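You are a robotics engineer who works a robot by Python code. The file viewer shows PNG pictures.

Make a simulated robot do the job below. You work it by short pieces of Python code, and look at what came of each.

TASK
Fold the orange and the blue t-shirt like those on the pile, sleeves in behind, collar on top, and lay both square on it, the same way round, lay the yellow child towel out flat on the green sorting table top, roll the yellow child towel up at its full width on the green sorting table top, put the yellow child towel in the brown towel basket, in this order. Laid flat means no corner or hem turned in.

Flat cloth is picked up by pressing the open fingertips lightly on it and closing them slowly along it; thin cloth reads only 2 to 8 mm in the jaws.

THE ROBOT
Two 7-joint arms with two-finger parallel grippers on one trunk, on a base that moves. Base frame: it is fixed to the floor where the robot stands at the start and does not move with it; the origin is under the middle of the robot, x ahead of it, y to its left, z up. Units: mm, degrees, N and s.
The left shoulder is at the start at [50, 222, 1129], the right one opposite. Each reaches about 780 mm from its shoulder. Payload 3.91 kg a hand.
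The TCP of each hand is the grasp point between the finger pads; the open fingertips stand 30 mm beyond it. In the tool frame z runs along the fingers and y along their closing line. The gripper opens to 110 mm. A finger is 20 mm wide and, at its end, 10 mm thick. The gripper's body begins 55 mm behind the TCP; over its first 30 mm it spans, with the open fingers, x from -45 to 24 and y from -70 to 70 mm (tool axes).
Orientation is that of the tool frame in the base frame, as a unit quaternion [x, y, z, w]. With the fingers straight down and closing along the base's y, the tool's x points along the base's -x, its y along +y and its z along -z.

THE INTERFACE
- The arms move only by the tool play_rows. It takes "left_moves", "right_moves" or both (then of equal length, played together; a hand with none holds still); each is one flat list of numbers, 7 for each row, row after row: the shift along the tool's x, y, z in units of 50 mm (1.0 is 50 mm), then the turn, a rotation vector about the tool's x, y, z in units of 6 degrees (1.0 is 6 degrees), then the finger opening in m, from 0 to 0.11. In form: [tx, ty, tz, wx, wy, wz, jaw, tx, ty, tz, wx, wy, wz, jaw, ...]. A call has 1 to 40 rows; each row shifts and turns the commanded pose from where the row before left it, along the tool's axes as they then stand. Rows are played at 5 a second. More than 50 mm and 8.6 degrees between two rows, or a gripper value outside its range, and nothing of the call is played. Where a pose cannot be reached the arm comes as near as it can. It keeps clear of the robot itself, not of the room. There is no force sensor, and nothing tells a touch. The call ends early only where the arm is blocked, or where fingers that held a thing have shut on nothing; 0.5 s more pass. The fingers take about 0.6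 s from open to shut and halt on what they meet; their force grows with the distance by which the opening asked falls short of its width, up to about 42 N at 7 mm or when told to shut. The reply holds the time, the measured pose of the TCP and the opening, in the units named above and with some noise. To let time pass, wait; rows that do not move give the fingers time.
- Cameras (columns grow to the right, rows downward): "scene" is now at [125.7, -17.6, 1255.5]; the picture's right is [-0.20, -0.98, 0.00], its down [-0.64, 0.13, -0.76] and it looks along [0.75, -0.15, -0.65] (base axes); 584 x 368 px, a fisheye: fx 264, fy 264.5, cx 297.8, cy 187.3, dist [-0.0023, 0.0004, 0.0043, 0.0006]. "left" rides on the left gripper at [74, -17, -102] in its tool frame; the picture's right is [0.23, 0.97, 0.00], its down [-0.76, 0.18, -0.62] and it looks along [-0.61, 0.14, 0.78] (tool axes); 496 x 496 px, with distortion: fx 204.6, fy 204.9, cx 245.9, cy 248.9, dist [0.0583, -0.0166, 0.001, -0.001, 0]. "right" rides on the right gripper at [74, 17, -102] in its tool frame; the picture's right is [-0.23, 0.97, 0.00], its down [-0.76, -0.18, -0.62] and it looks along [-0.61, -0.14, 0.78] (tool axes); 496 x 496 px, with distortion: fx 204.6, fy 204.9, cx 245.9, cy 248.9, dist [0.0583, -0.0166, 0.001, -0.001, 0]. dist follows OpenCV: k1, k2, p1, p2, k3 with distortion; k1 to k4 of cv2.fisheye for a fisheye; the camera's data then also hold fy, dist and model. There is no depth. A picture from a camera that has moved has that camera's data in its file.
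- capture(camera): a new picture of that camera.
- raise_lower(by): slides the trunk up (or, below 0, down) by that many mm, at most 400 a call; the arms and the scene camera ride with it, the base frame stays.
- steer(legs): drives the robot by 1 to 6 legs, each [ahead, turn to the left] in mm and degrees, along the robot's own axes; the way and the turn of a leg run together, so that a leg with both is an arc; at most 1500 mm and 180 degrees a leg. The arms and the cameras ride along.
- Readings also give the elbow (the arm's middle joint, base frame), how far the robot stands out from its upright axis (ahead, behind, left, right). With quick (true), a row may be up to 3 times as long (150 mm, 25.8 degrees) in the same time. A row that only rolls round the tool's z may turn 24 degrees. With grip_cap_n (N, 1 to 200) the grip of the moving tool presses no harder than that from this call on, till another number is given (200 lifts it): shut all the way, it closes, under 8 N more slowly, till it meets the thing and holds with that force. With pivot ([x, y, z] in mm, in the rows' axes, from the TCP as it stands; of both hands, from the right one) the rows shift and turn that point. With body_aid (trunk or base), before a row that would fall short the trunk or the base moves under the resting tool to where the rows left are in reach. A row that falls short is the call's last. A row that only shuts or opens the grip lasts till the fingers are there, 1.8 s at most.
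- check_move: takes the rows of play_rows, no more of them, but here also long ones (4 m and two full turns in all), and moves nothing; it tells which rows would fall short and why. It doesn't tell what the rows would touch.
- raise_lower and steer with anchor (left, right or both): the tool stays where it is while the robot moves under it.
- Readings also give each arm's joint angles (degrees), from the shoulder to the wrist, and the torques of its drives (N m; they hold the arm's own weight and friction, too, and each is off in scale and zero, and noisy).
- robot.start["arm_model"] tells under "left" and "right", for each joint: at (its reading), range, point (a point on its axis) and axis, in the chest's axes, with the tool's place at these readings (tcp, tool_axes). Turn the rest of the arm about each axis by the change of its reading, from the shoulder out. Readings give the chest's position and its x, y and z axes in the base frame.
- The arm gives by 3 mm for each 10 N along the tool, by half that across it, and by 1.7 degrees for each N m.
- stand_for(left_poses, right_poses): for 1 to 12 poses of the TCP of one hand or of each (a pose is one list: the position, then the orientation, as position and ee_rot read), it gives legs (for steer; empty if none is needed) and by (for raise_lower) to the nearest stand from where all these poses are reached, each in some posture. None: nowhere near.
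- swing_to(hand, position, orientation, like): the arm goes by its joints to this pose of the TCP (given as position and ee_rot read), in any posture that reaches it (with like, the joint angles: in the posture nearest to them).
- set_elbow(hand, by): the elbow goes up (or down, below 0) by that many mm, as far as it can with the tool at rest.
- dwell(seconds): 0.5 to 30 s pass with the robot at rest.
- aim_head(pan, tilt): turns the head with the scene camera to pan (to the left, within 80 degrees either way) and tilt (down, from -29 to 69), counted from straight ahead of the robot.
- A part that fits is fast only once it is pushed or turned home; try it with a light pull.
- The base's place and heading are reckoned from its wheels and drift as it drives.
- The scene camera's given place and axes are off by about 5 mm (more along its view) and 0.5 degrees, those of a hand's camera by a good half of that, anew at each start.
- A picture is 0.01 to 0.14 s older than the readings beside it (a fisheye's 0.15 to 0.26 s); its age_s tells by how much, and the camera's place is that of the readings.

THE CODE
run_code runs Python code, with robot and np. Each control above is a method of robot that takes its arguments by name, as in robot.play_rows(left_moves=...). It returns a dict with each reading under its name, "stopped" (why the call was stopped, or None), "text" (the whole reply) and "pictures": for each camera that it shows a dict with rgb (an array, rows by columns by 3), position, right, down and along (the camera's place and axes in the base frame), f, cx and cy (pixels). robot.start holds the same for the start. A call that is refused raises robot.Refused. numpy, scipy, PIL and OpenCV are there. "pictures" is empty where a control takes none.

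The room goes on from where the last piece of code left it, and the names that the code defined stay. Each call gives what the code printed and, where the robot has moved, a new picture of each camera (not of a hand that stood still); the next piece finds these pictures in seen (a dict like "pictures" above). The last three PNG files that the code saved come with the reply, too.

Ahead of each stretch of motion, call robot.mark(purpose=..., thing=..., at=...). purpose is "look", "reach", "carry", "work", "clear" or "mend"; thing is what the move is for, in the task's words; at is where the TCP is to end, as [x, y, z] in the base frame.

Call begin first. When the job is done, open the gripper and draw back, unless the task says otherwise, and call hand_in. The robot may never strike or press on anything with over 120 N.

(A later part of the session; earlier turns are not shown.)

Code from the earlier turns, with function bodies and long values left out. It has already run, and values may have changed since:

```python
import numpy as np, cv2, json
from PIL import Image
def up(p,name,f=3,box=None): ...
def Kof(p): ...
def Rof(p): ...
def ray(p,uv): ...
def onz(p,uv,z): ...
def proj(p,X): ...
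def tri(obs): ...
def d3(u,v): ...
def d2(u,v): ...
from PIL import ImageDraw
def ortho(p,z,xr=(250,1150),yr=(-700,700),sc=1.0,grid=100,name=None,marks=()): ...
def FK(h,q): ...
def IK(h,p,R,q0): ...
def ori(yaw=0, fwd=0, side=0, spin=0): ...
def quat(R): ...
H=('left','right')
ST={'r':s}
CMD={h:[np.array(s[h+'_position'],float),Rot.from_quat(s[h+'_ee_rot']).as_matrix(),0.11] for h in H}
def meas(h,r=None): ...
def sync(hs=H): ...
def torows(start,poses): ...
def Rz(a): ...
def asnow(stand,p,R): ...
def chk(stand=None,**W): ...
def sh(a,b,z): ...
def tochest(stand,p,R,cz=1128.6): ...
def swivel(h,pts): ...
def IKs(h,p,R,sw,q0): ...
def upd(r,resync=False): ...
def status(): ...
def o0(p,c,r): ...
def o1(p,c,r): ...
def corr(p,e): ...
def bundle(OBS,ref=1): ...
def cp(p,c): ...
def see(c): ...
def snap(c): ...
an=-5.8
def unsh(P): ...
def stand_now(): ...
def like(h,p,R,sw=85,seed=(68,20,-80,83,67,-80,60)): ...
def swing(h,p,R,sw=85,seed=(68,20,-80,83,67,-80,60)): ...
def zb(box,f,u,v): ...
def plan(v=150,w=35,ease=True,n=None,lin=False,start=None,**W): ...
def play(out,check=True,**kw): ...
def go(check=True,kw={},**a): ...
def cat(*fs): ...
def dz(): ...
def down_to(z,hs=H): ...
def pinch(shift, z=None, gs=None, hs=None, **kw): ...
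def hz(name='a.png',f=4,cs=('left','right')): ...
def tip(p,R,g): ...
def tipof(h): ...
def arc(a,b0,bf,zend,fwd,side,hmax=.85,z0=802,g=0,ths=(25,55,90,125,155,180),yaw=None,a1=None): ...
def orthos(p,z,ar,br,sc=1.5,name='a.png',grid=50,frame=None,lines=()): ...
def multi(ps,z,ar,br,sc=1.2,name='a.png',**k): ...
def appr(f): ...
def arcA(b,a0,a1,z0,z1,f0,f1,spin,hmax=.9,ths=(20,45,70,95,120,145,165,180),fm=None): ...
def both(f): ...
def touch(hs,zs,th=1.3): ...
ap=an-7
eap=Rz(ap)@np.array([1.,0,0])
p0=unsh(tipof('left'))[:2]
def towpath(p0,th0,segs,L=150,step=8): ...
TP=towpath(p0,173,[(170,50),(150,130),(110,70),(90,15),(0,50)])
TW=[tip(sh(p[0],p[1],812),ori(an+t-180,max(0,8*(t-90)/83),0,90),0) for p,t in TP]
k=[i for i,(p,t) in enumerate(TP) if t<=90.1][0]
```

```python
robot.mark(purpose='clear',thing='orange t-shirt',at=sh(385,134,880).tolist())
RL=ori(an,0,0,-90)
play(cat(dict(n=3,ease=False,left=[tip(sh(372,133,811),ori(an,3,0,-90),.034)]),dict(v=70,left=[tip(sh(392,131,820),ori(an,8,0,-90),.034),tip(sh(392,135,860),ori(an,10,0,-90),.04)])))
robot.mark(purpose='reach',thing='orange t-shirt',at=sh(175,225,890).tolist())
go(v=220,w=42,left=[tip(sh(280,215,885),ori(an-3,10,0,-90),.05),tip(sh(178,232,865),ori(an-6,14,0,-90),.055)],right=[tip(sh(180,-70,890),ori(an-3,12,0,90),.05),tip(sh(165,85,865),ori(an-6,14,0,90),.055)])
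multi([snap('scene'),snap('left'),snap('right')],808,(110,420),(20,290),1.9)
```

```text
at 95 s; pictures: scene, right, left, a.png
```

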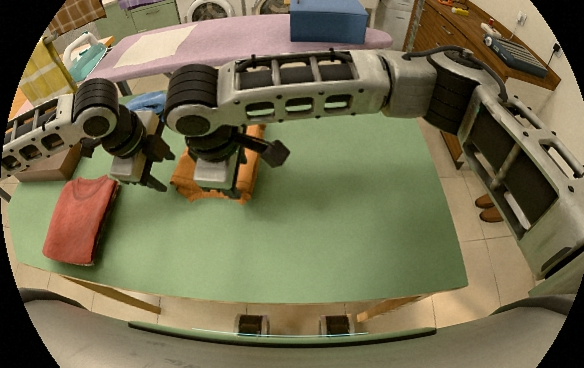

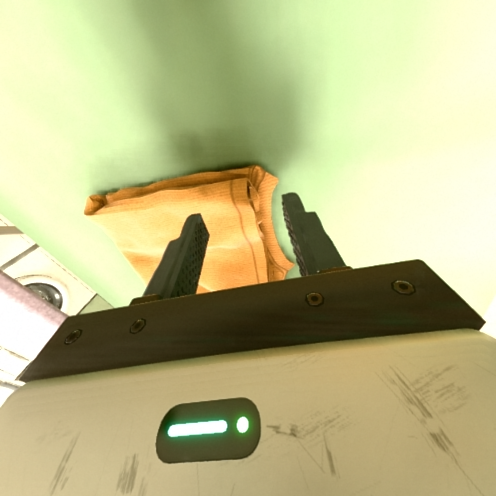

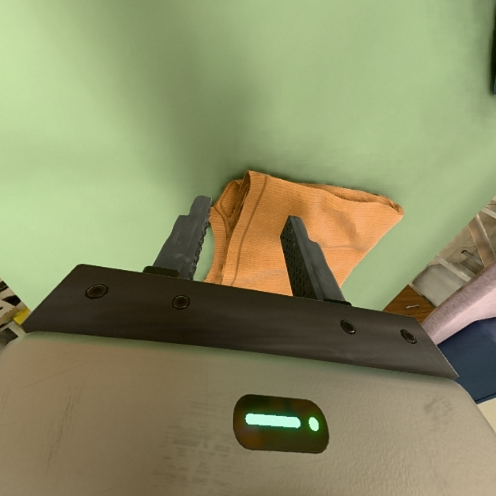

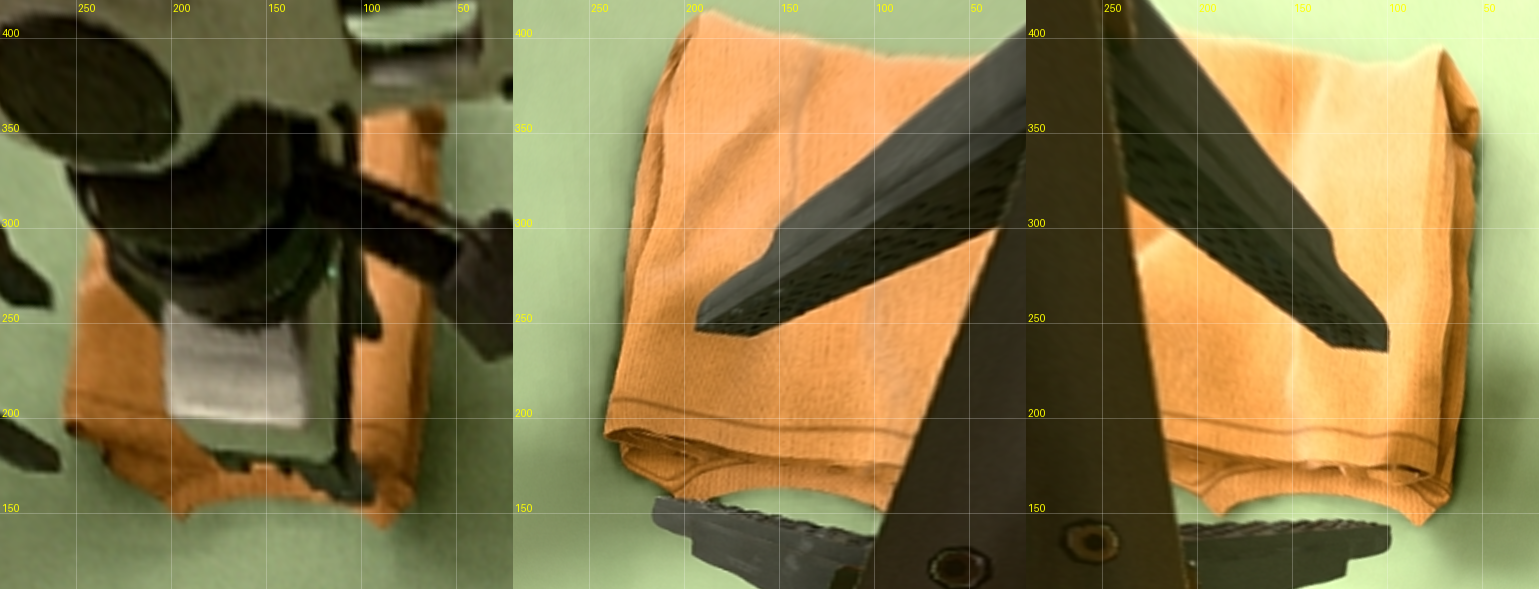

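```python
def edge_pinch_rows(pin,u,g0,spin,ztop,zbase=800,drag=(0,0,0),gend=9,maxlean=25,press=1.2,N=9):
    # pin: world xy of the inner pad edge; u: yaw (deg) of the direction from outer to inner finger
    rows=[];d=Rz(u)@np.array([1.,0,0])
    for i,g in enumerate(np.linspace(g0,gend,N+1)):
        ln=8.
        for _ in range(8):
            ho=6*np.sin(np.radians(ln))+4*(1-np.cos(np.radians(ln)))
            ln=min(maxlean,np.degrees(np.arcsin(np.clip((ztop-zbase-ho)/g,0,1))))
        R=ori(u,ln,0,spin);y=d*np.cos(np.radians(ln))+np.array([0,0,np.sin(np.radians(ln))])
        c=np.r_[pin[:2],ztop-press]+np.array(drag)*i/N-y*g/2
        rows.append(tip(c,R,g/1000))
    rows+= [(rows[-1][0],rows[-1][1],0.)]*2
    return rows
ap=an-6.3
dr=Rz(an)@np.array([-13,-5,0.])
EL=edge_pinch_rows(sh(209,220,0),ap,57,-90,809.2,drag=dr);ER=edge_pinch_rows(sh(194,92,0),ap,58,90,809.2,drag=dr)
robot.mark(purpose='reach',thing='orange t-shirt',at=EL[0][0].tolist())
hi=lambda w,d:(w[0]+[0,0,d],w[1],w[2])
play(cat(dict(v=90,left=[hi(EL[0],14)],right=[hi(ER[0],14)]),dict(v=30,left=[EL[0]],right=[ER[0]])));dz();hz()
```

```text
left cmd [584.  -75.4 833.5] err [-0.1 -1.   1.7] gap 56.4 tq [8.31, 0.39, 5.26, 0.71, -0.01, 0.07, -0.03]
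right cmd [ 555.7 -201.2  833.5] err [-1.5 -0.7  1.5] gap 58.1 tq [9.6, -1.37, 5.11, 1.11, 0.1, 0.04, 0.01]
at 97 s; pictures: scene, right, left, a.png
```

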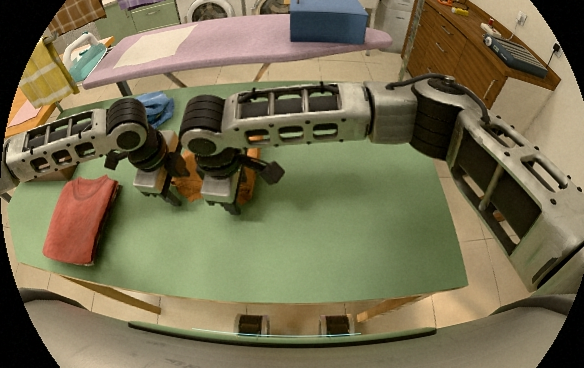

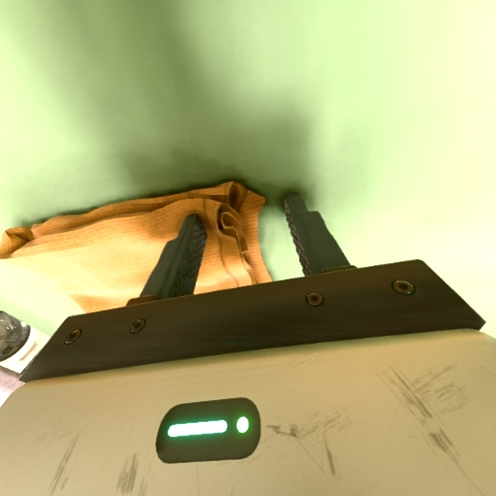

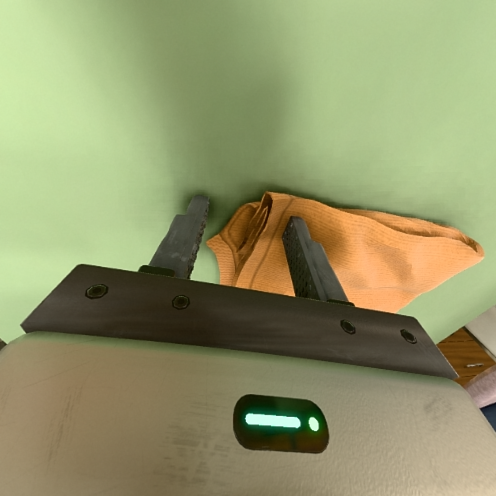

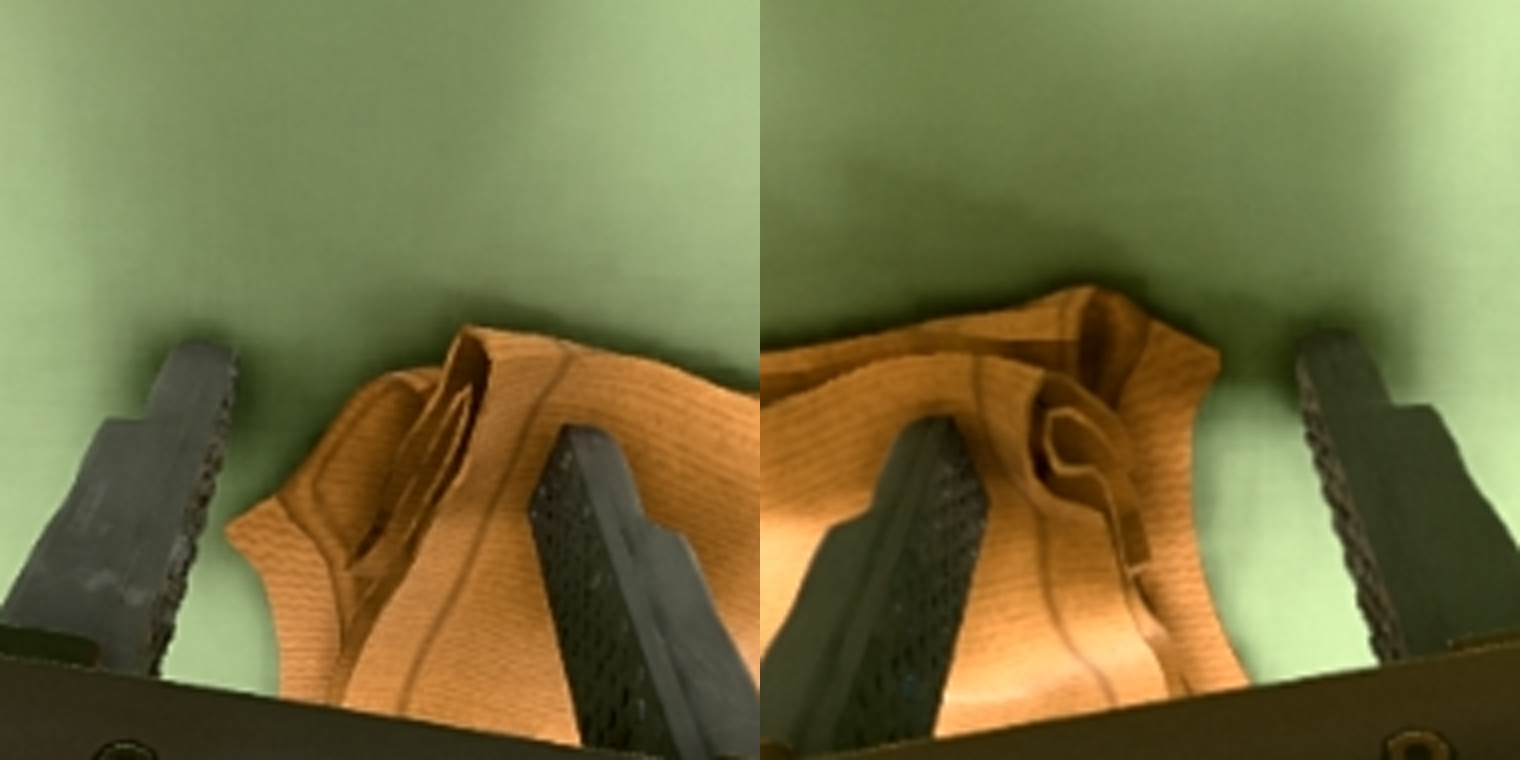

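```python
robot.mark(purpose='carry',thing='orange t-shirt',at=EL[-1][0].tolist())
play({'left':EL[1:],'right':ER[1:]});dz();hz()
for h in H: print(unsh(tipof(h)))
```

```text
left cmd [586.  -82.4 833.3] err [ 0.4 -2.   2.2] gap 5.0 tq [6.32, 2.92, 4.03, 1.39, -0.06, -0.16, 0.06]
right cmd [ 558.2 -208.2  833.3] err [-1.2 -1.   1.4] gap 4.3 tq [8.93, -1.32, 5.11, 0.78, 0.16, -0.03, 0.06]
[191.9 215.4 806.1]
[176.9  87.4 806.1]
at 100 s; pictures: scene, right, left, a.png
```

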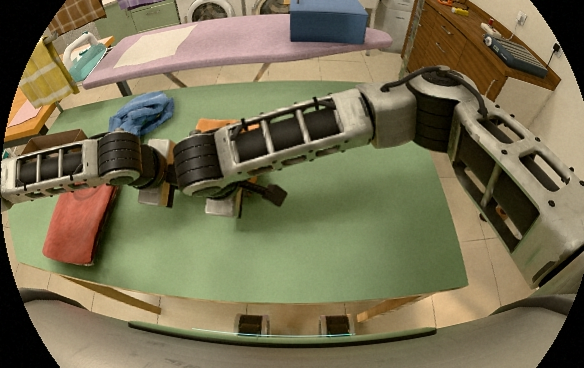

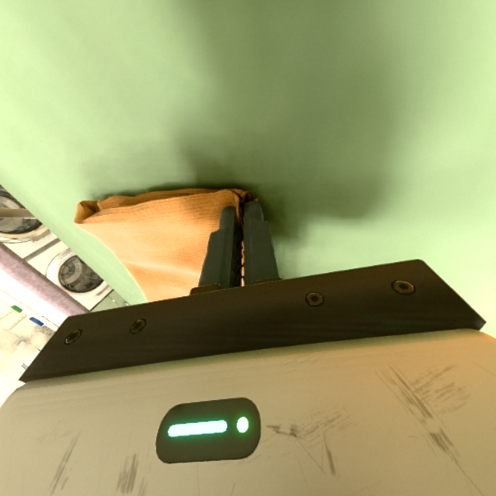

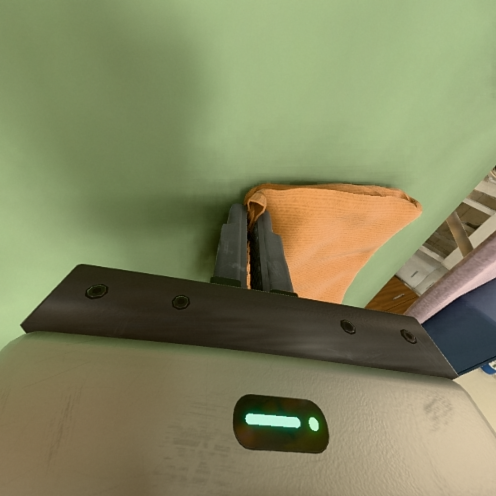

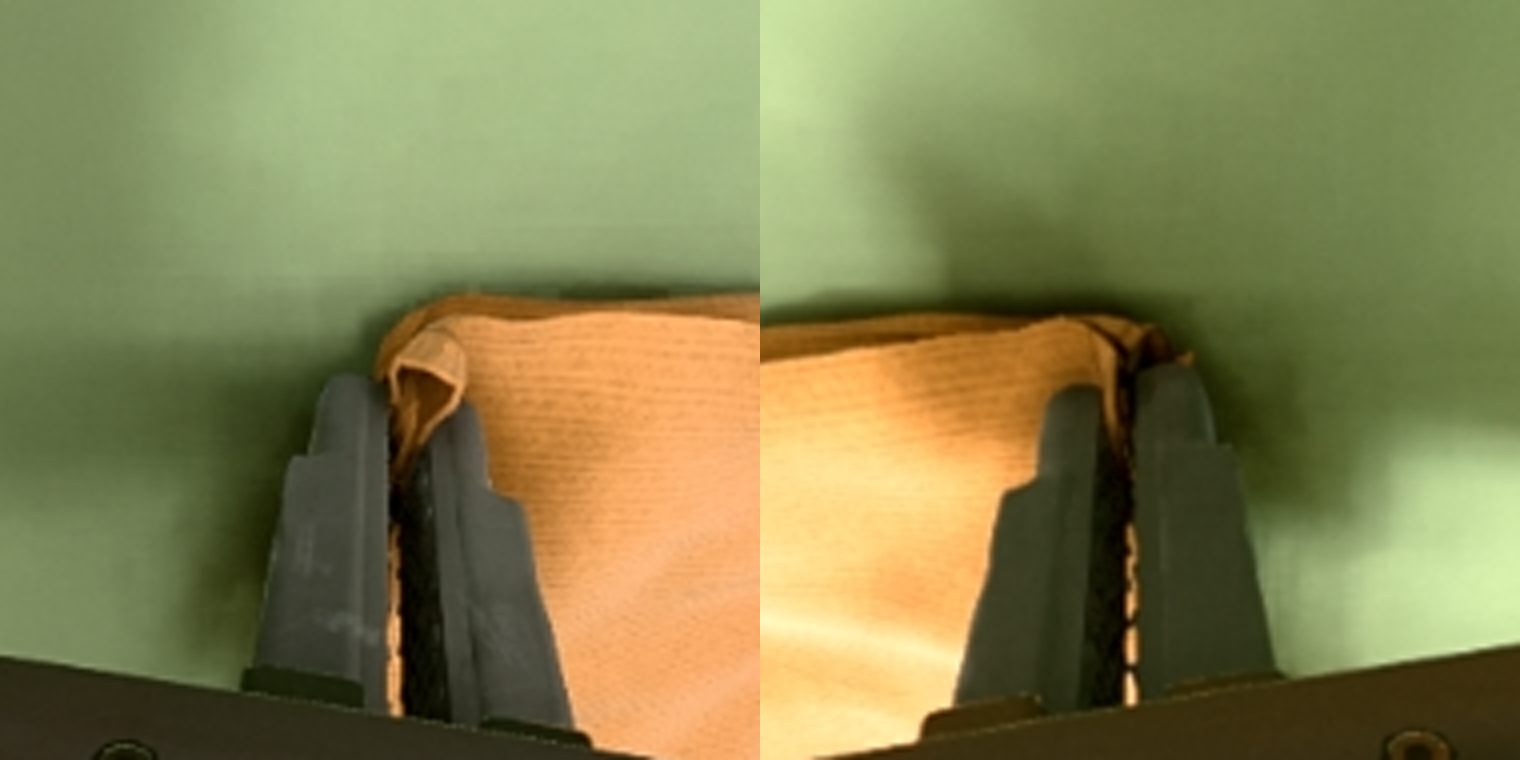

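```python
go(v=50,left=[(CMD['left'][0]+[4,0,25],CMD['left'][1],0)],right=[(CMD['right'][0]+[4,0,25],CMD['right'][1],0)]);dz();hz()
```

```text
left cmd [590.  -82.4 858.3] err [ 0.2 -0.7  0. ] gap 4.6 tq [8.12, 1.56, 6.15, 1.92, -0.34, 0.12, 0.06]
right cmd [ 562.2 -208.2  858.3] err [-1.7 -1.5 -0.2] gap 4.3 tq [10.79, -0.99, 6.03, 0.91, -0.45, -0.17, 0.04]
at 102 s; pictures: scene, right, left, a.png
```

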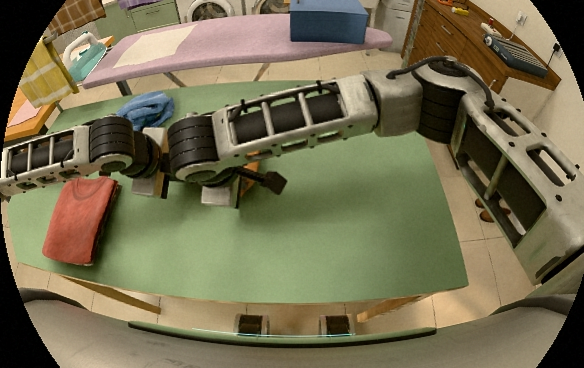

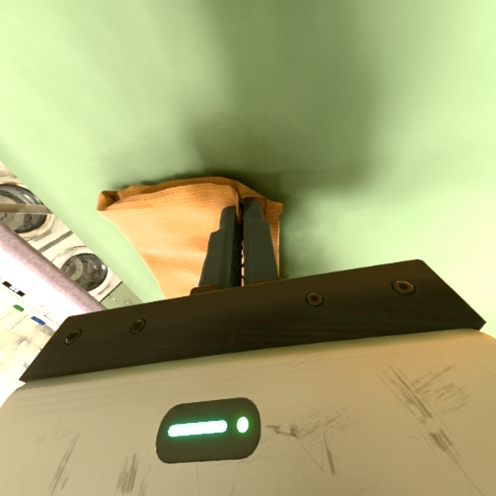

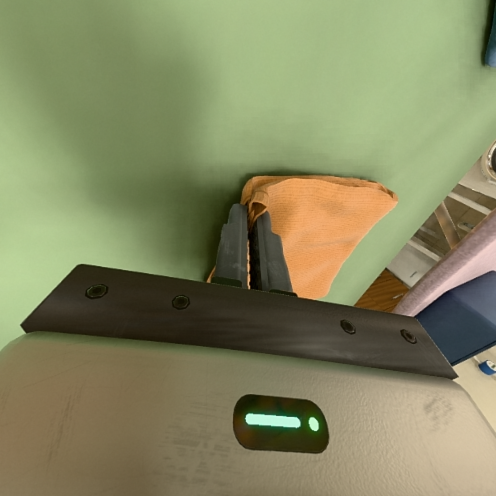

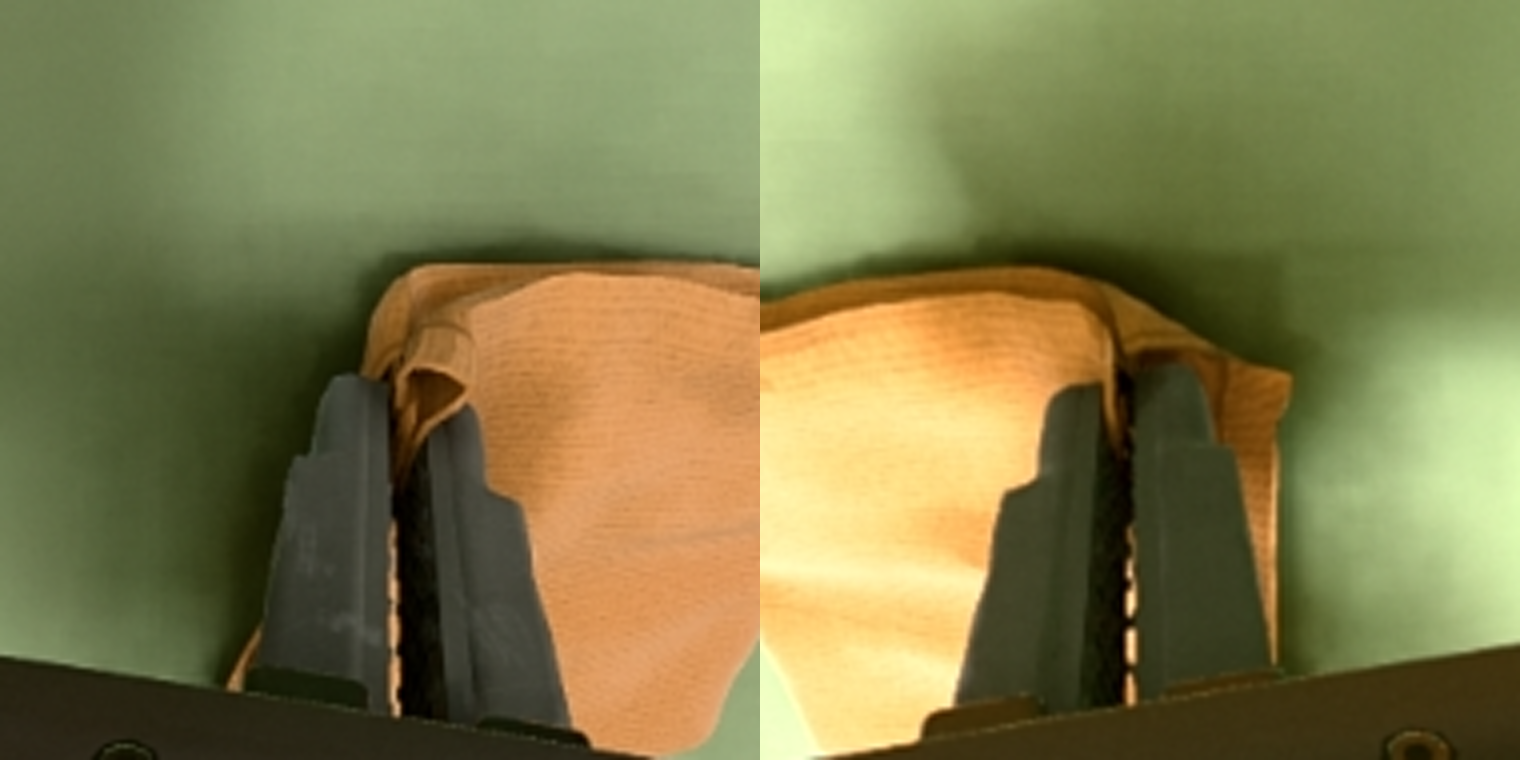

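```python
def overlay(p,pts,box,f=6):
    im=Image.fromarray(p['rgb'][box[1]:box[3],box[0]:box[2]]).resize(((box[2]-box[0])*f,(box[3]-box[1])*f),Image.BICUBIC);d=ImageDraw.Draw(im)
    for i,u in enumerate(proj(p,pts)):
        x=(u[0]+.5-box[0])*f;y=(u[1]+.5-box[1])*f;d.ellipse([x-4,y-4,x+4,y+4],outline=(255,0,255));d.text((x+5,y),str(i),fill=(0,0,255))
    return np.array(im)
A=overlay(snap('left'),[sh(175,233,804),sh(150,193,802),sh(220,232,804),sh(270,228,804),sh(143,84,802),sh(158,140,802)],(190,150,310,290))
B=overlay(snap('right'),[sh(158,67,804),sh(143,84,802),sh(200,63,804),sh(250,60,804),sh(150,193,802),sh(158,140,802)],(190,150,310,290))
Image.fromarray(np.hstack([A,B])).save('a.png')
```

```text
at 102 s; pictures: a.png
```

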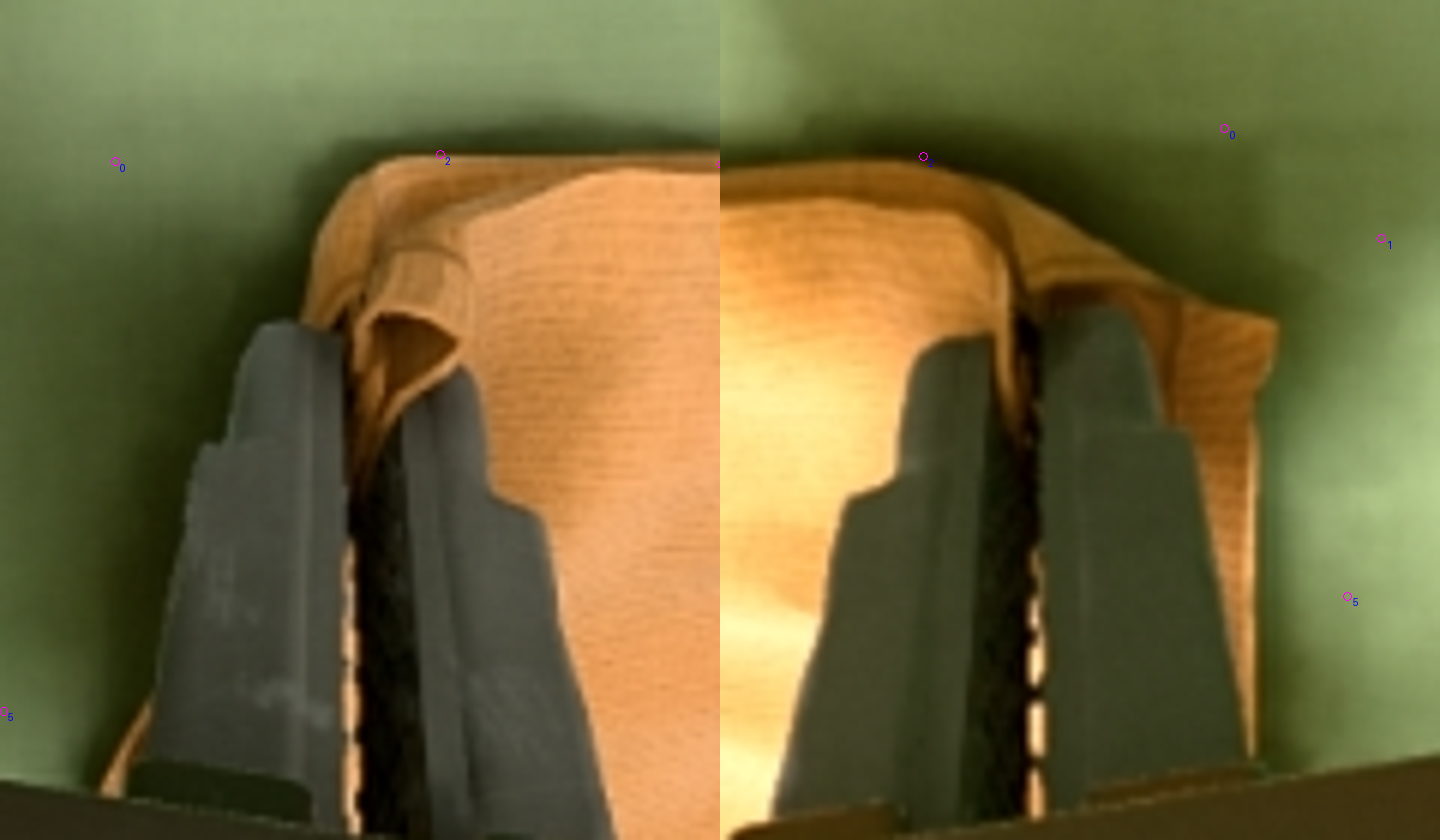

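```python
def pair(c,yaw,half,fwd,g=0,side=0,frame=True):
    c=sh(*c) if frame else np.array(c,float);y=(an+yaw) if frame else yaw;e=Rz(y)@np.array([0,1.,0])
    return tip(c+e*half,ori(y,fwd,-side,-90),g),tip(c-e*half,ori(y,fwd,side,90),g)
def pairs(*ws):
    return dict(left=[w[0] for w in ws],right=[w[1] for w in ws])
HW=np.linalg.norm(tipof('left')-tipof('right'))/2;print(HW)
robot.mark(purpose='carry',thing='orange t-shirt',at=sh(250,50,1100).tolist())
go(v=150,**pairs(pair((225,147,905),-6.5,HW,15),pair((280,140,975),-6,HW,6),pair((290,120,1035),-4,HW,0),pair((250,40,1075),-1,HW,0)))
dz();up(snap('scene'),'a.png',4,(170,40,400,260))
```

```text
64.43795465407013
left cmd [ 646.1 -201.5 1105. ] err [ 0.1 -1.2 -0.4] gap 4.6 tq [12.8, -0.12, 7.32, -1.26, 0.02, -0.04, 0.07]
right cmd [ 630.8 -329.5 1105. ] err [-1.  -2.3 -1.6] gap 3.8 tq [12.47, 0.42, 5.57, -1.44, 0.07, -0.21, -0.04]
at 105 s; pictures: scene, right, left, a.png
```

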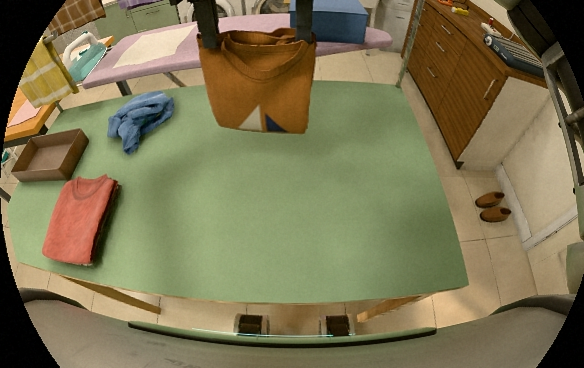

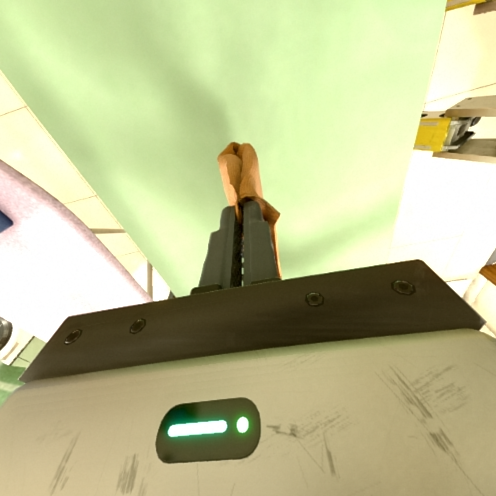

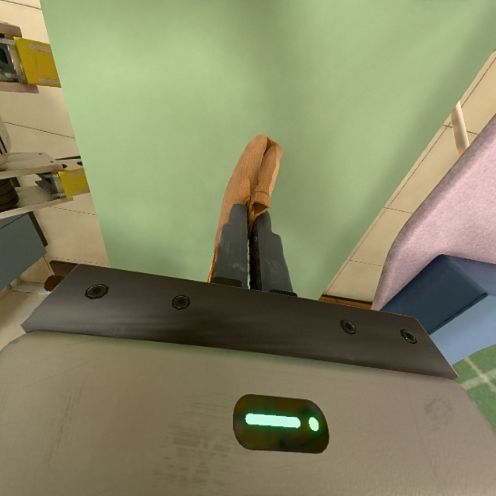

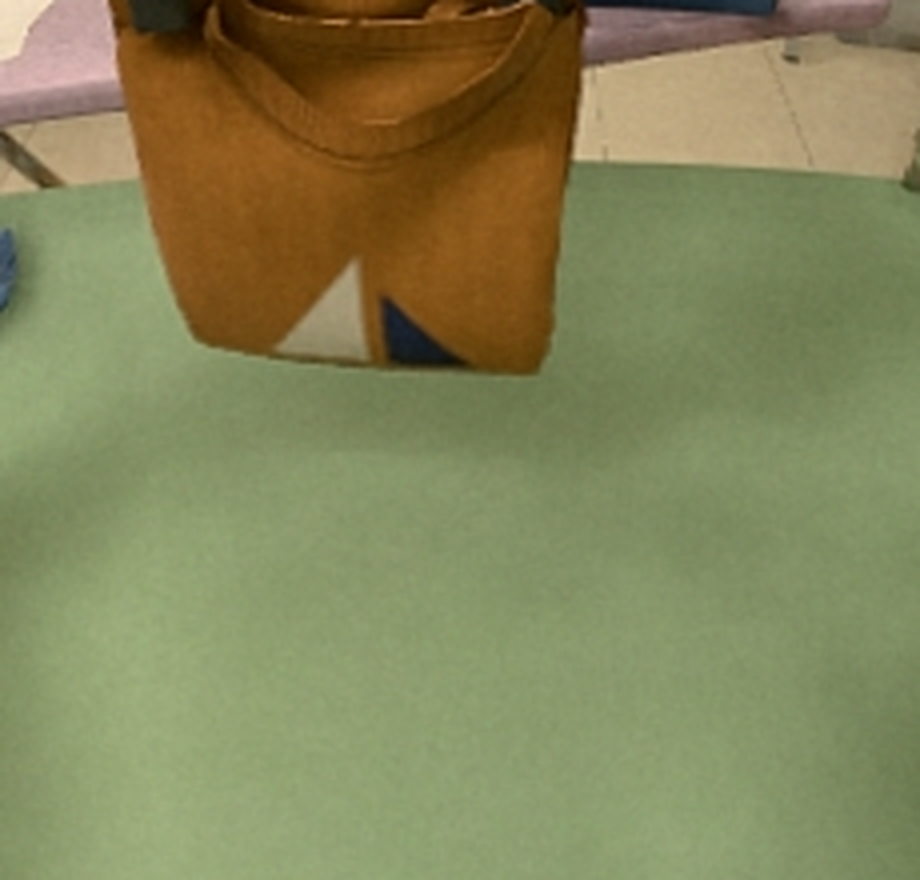

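```python
def steer(legs):
    g={h:CMD[h][2] for h in H}
    r=upd(robot.steer(legs=legs),True);print([l for l in r['text'].split('\n') if 'robot x' in l or 'bump' in l or 'stop' in l]);return r
robot.mark(purpose='carry',thing='orange t-shirt',at=[620,110,1105])
steer([[-100,0],[0,85],[122,0],[125,-65],[12,0]]);status()
print(unsh(np.r_[ST['r']['chest position']]))
```

```text
['robot x, y, heading: [193.8, -51.0, 10.6]']
left [627.2, 148.7, 1104.0] cmd [ 627.2  148.7 1104. ] gap 4.6 q [108.0, 28.0, -84.3, 85.3, 105.2, -105.2, -30.6] elb [433.0, 346.0, 1214.0] tq [13.16, -0.12, 7.11, -1.72, 0.01, -0.16, -0.09]
right [648.9, 20.0, 1103.1] cmd [ 648.9   20.  1103.1] gap 3.6 q [106.9, 11.6, -82.4, 75.2, 103.7, -104.5, -23.0] elb [568.0, -246.0, 1216.0] tq [12.87, 1.03, 5.62, -1.58, 0.04, -0.13, 0.02]
t 113.9 base [193.8, -51.0, 10.6] chest [193.4, -49.1, 1127.9] head [-0.1, 56.0]
[-214.7  210.3 1127.9]
at 114 s; pictures: scene, right, left
```

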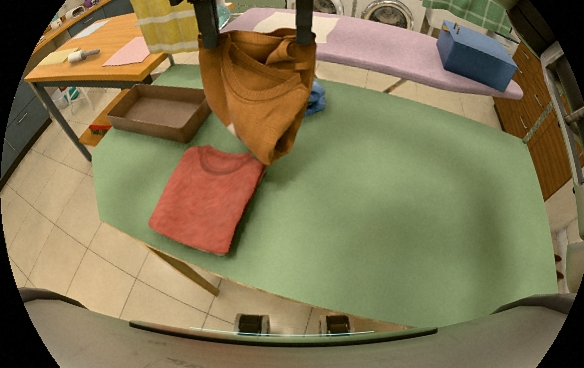

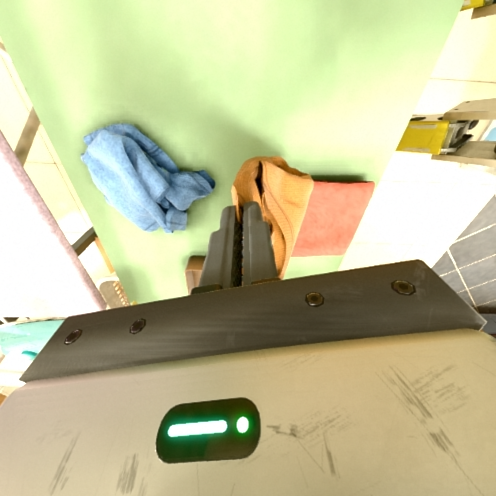

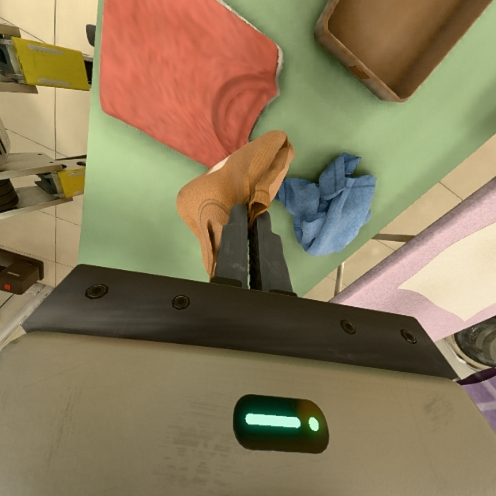

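```python
up(snap('scene'),'a.png',5,(170,0,350,190));hz('b.png');print(ST['r']['right_finger_gap'])
```

```text
3.6
at 117 s; pictures: a.png, b.png
```

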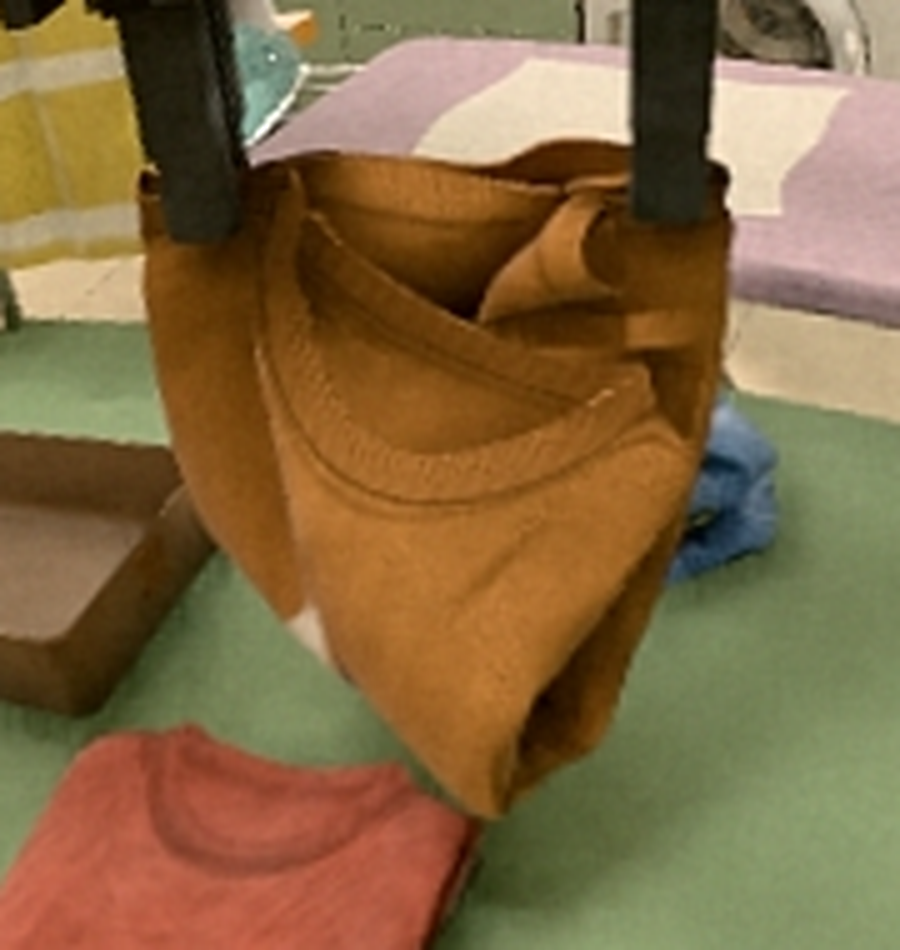

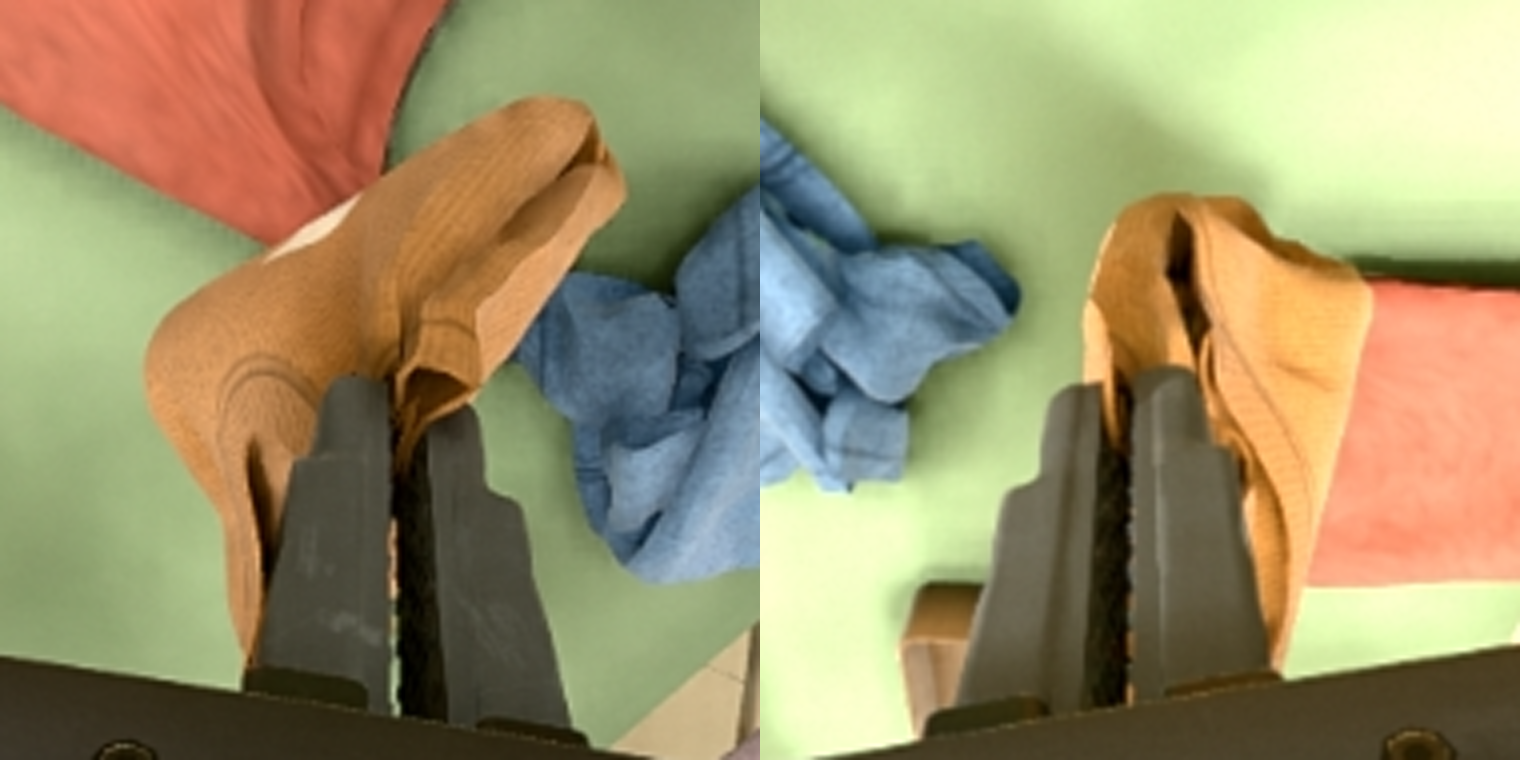

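```python
P4={c:snap(c) for c in ('scene','left','right')}
multi([P4['scene'],P4['left'],P4['right']],828,(-70,280),(340,620),1.9)
multi([P4['scene']],800,(-100,620),(-420,880),1.1,'b.png',grid=100)
```

```text
at 118 s; pictures: a.png, b.png
```

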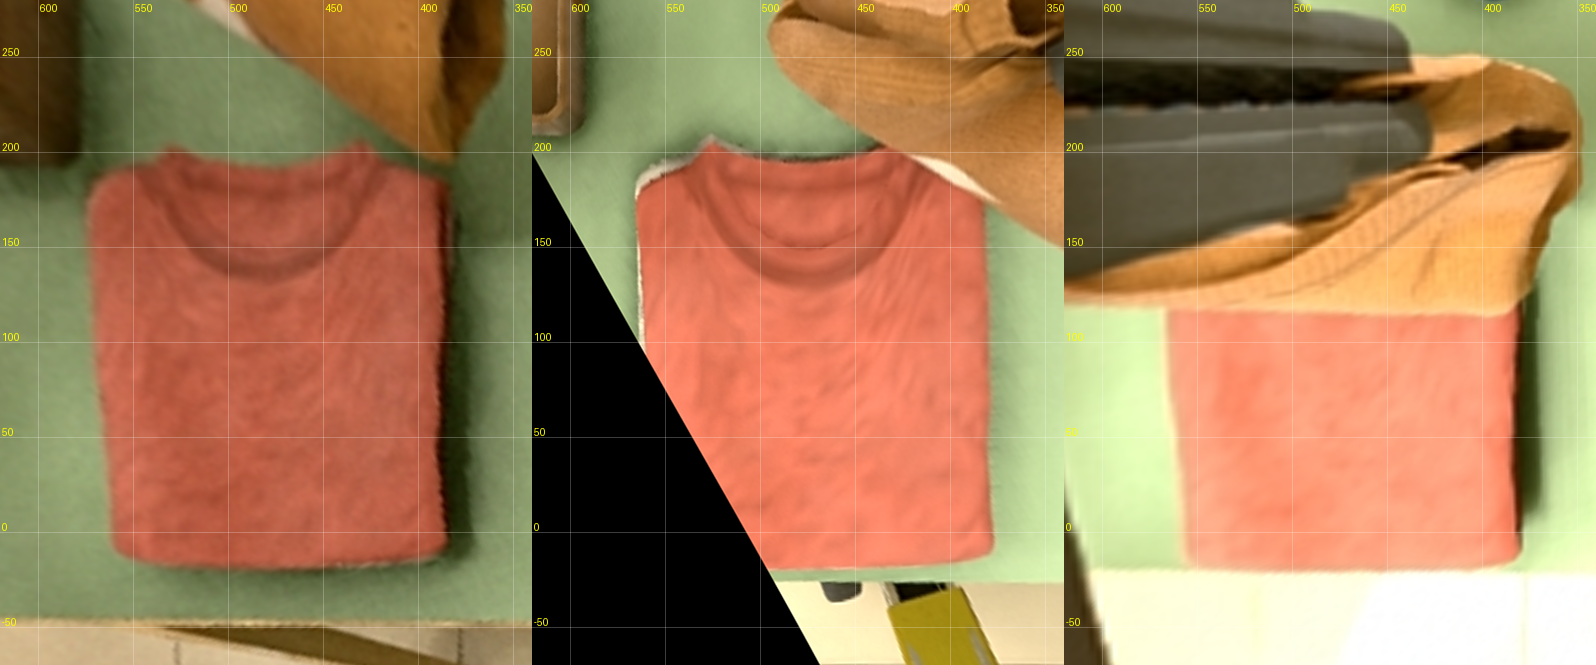

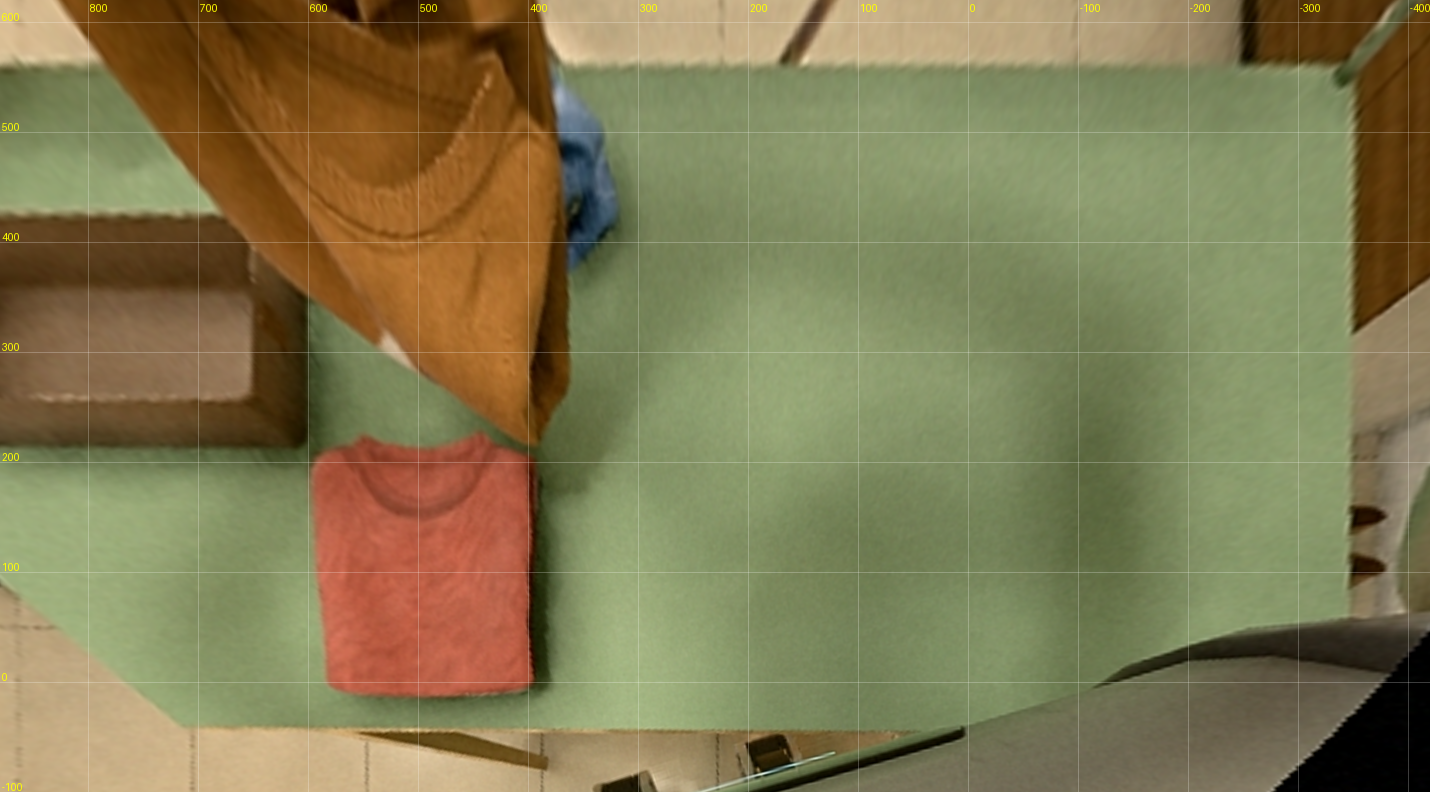

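```python
robot.mark(purpose='carry',thing='orange t-shirt',at=sh(175,407,880).tolist())
go(v=130,**pairs(pair((120,462,1078),6,HW,0),pair((25,471,1070),1,HW,0),pair((22,471,1052),1,HW,0)))
up(snap('scene'),'a.png',4,(60,40,300,290));hz('b.png');dz()
```

```text
left cmd [ 460.6  250.6 1082. ] err [-0.6  0.1 -0.1] gap 4.6 tq [8.43, -3.42, 5.97, -2.52, 0.0, -0.07, -0.04]
right cmd [ 449.8  122.1 1082. ] err [-0.6  0.4  0.1] gap 3.6 tq [9.02, 3.27, 5.48, -2.29, -0.1, -0.01, 0.03]
at 121 s; pictures: scene, right, left, a.png, b.png
```

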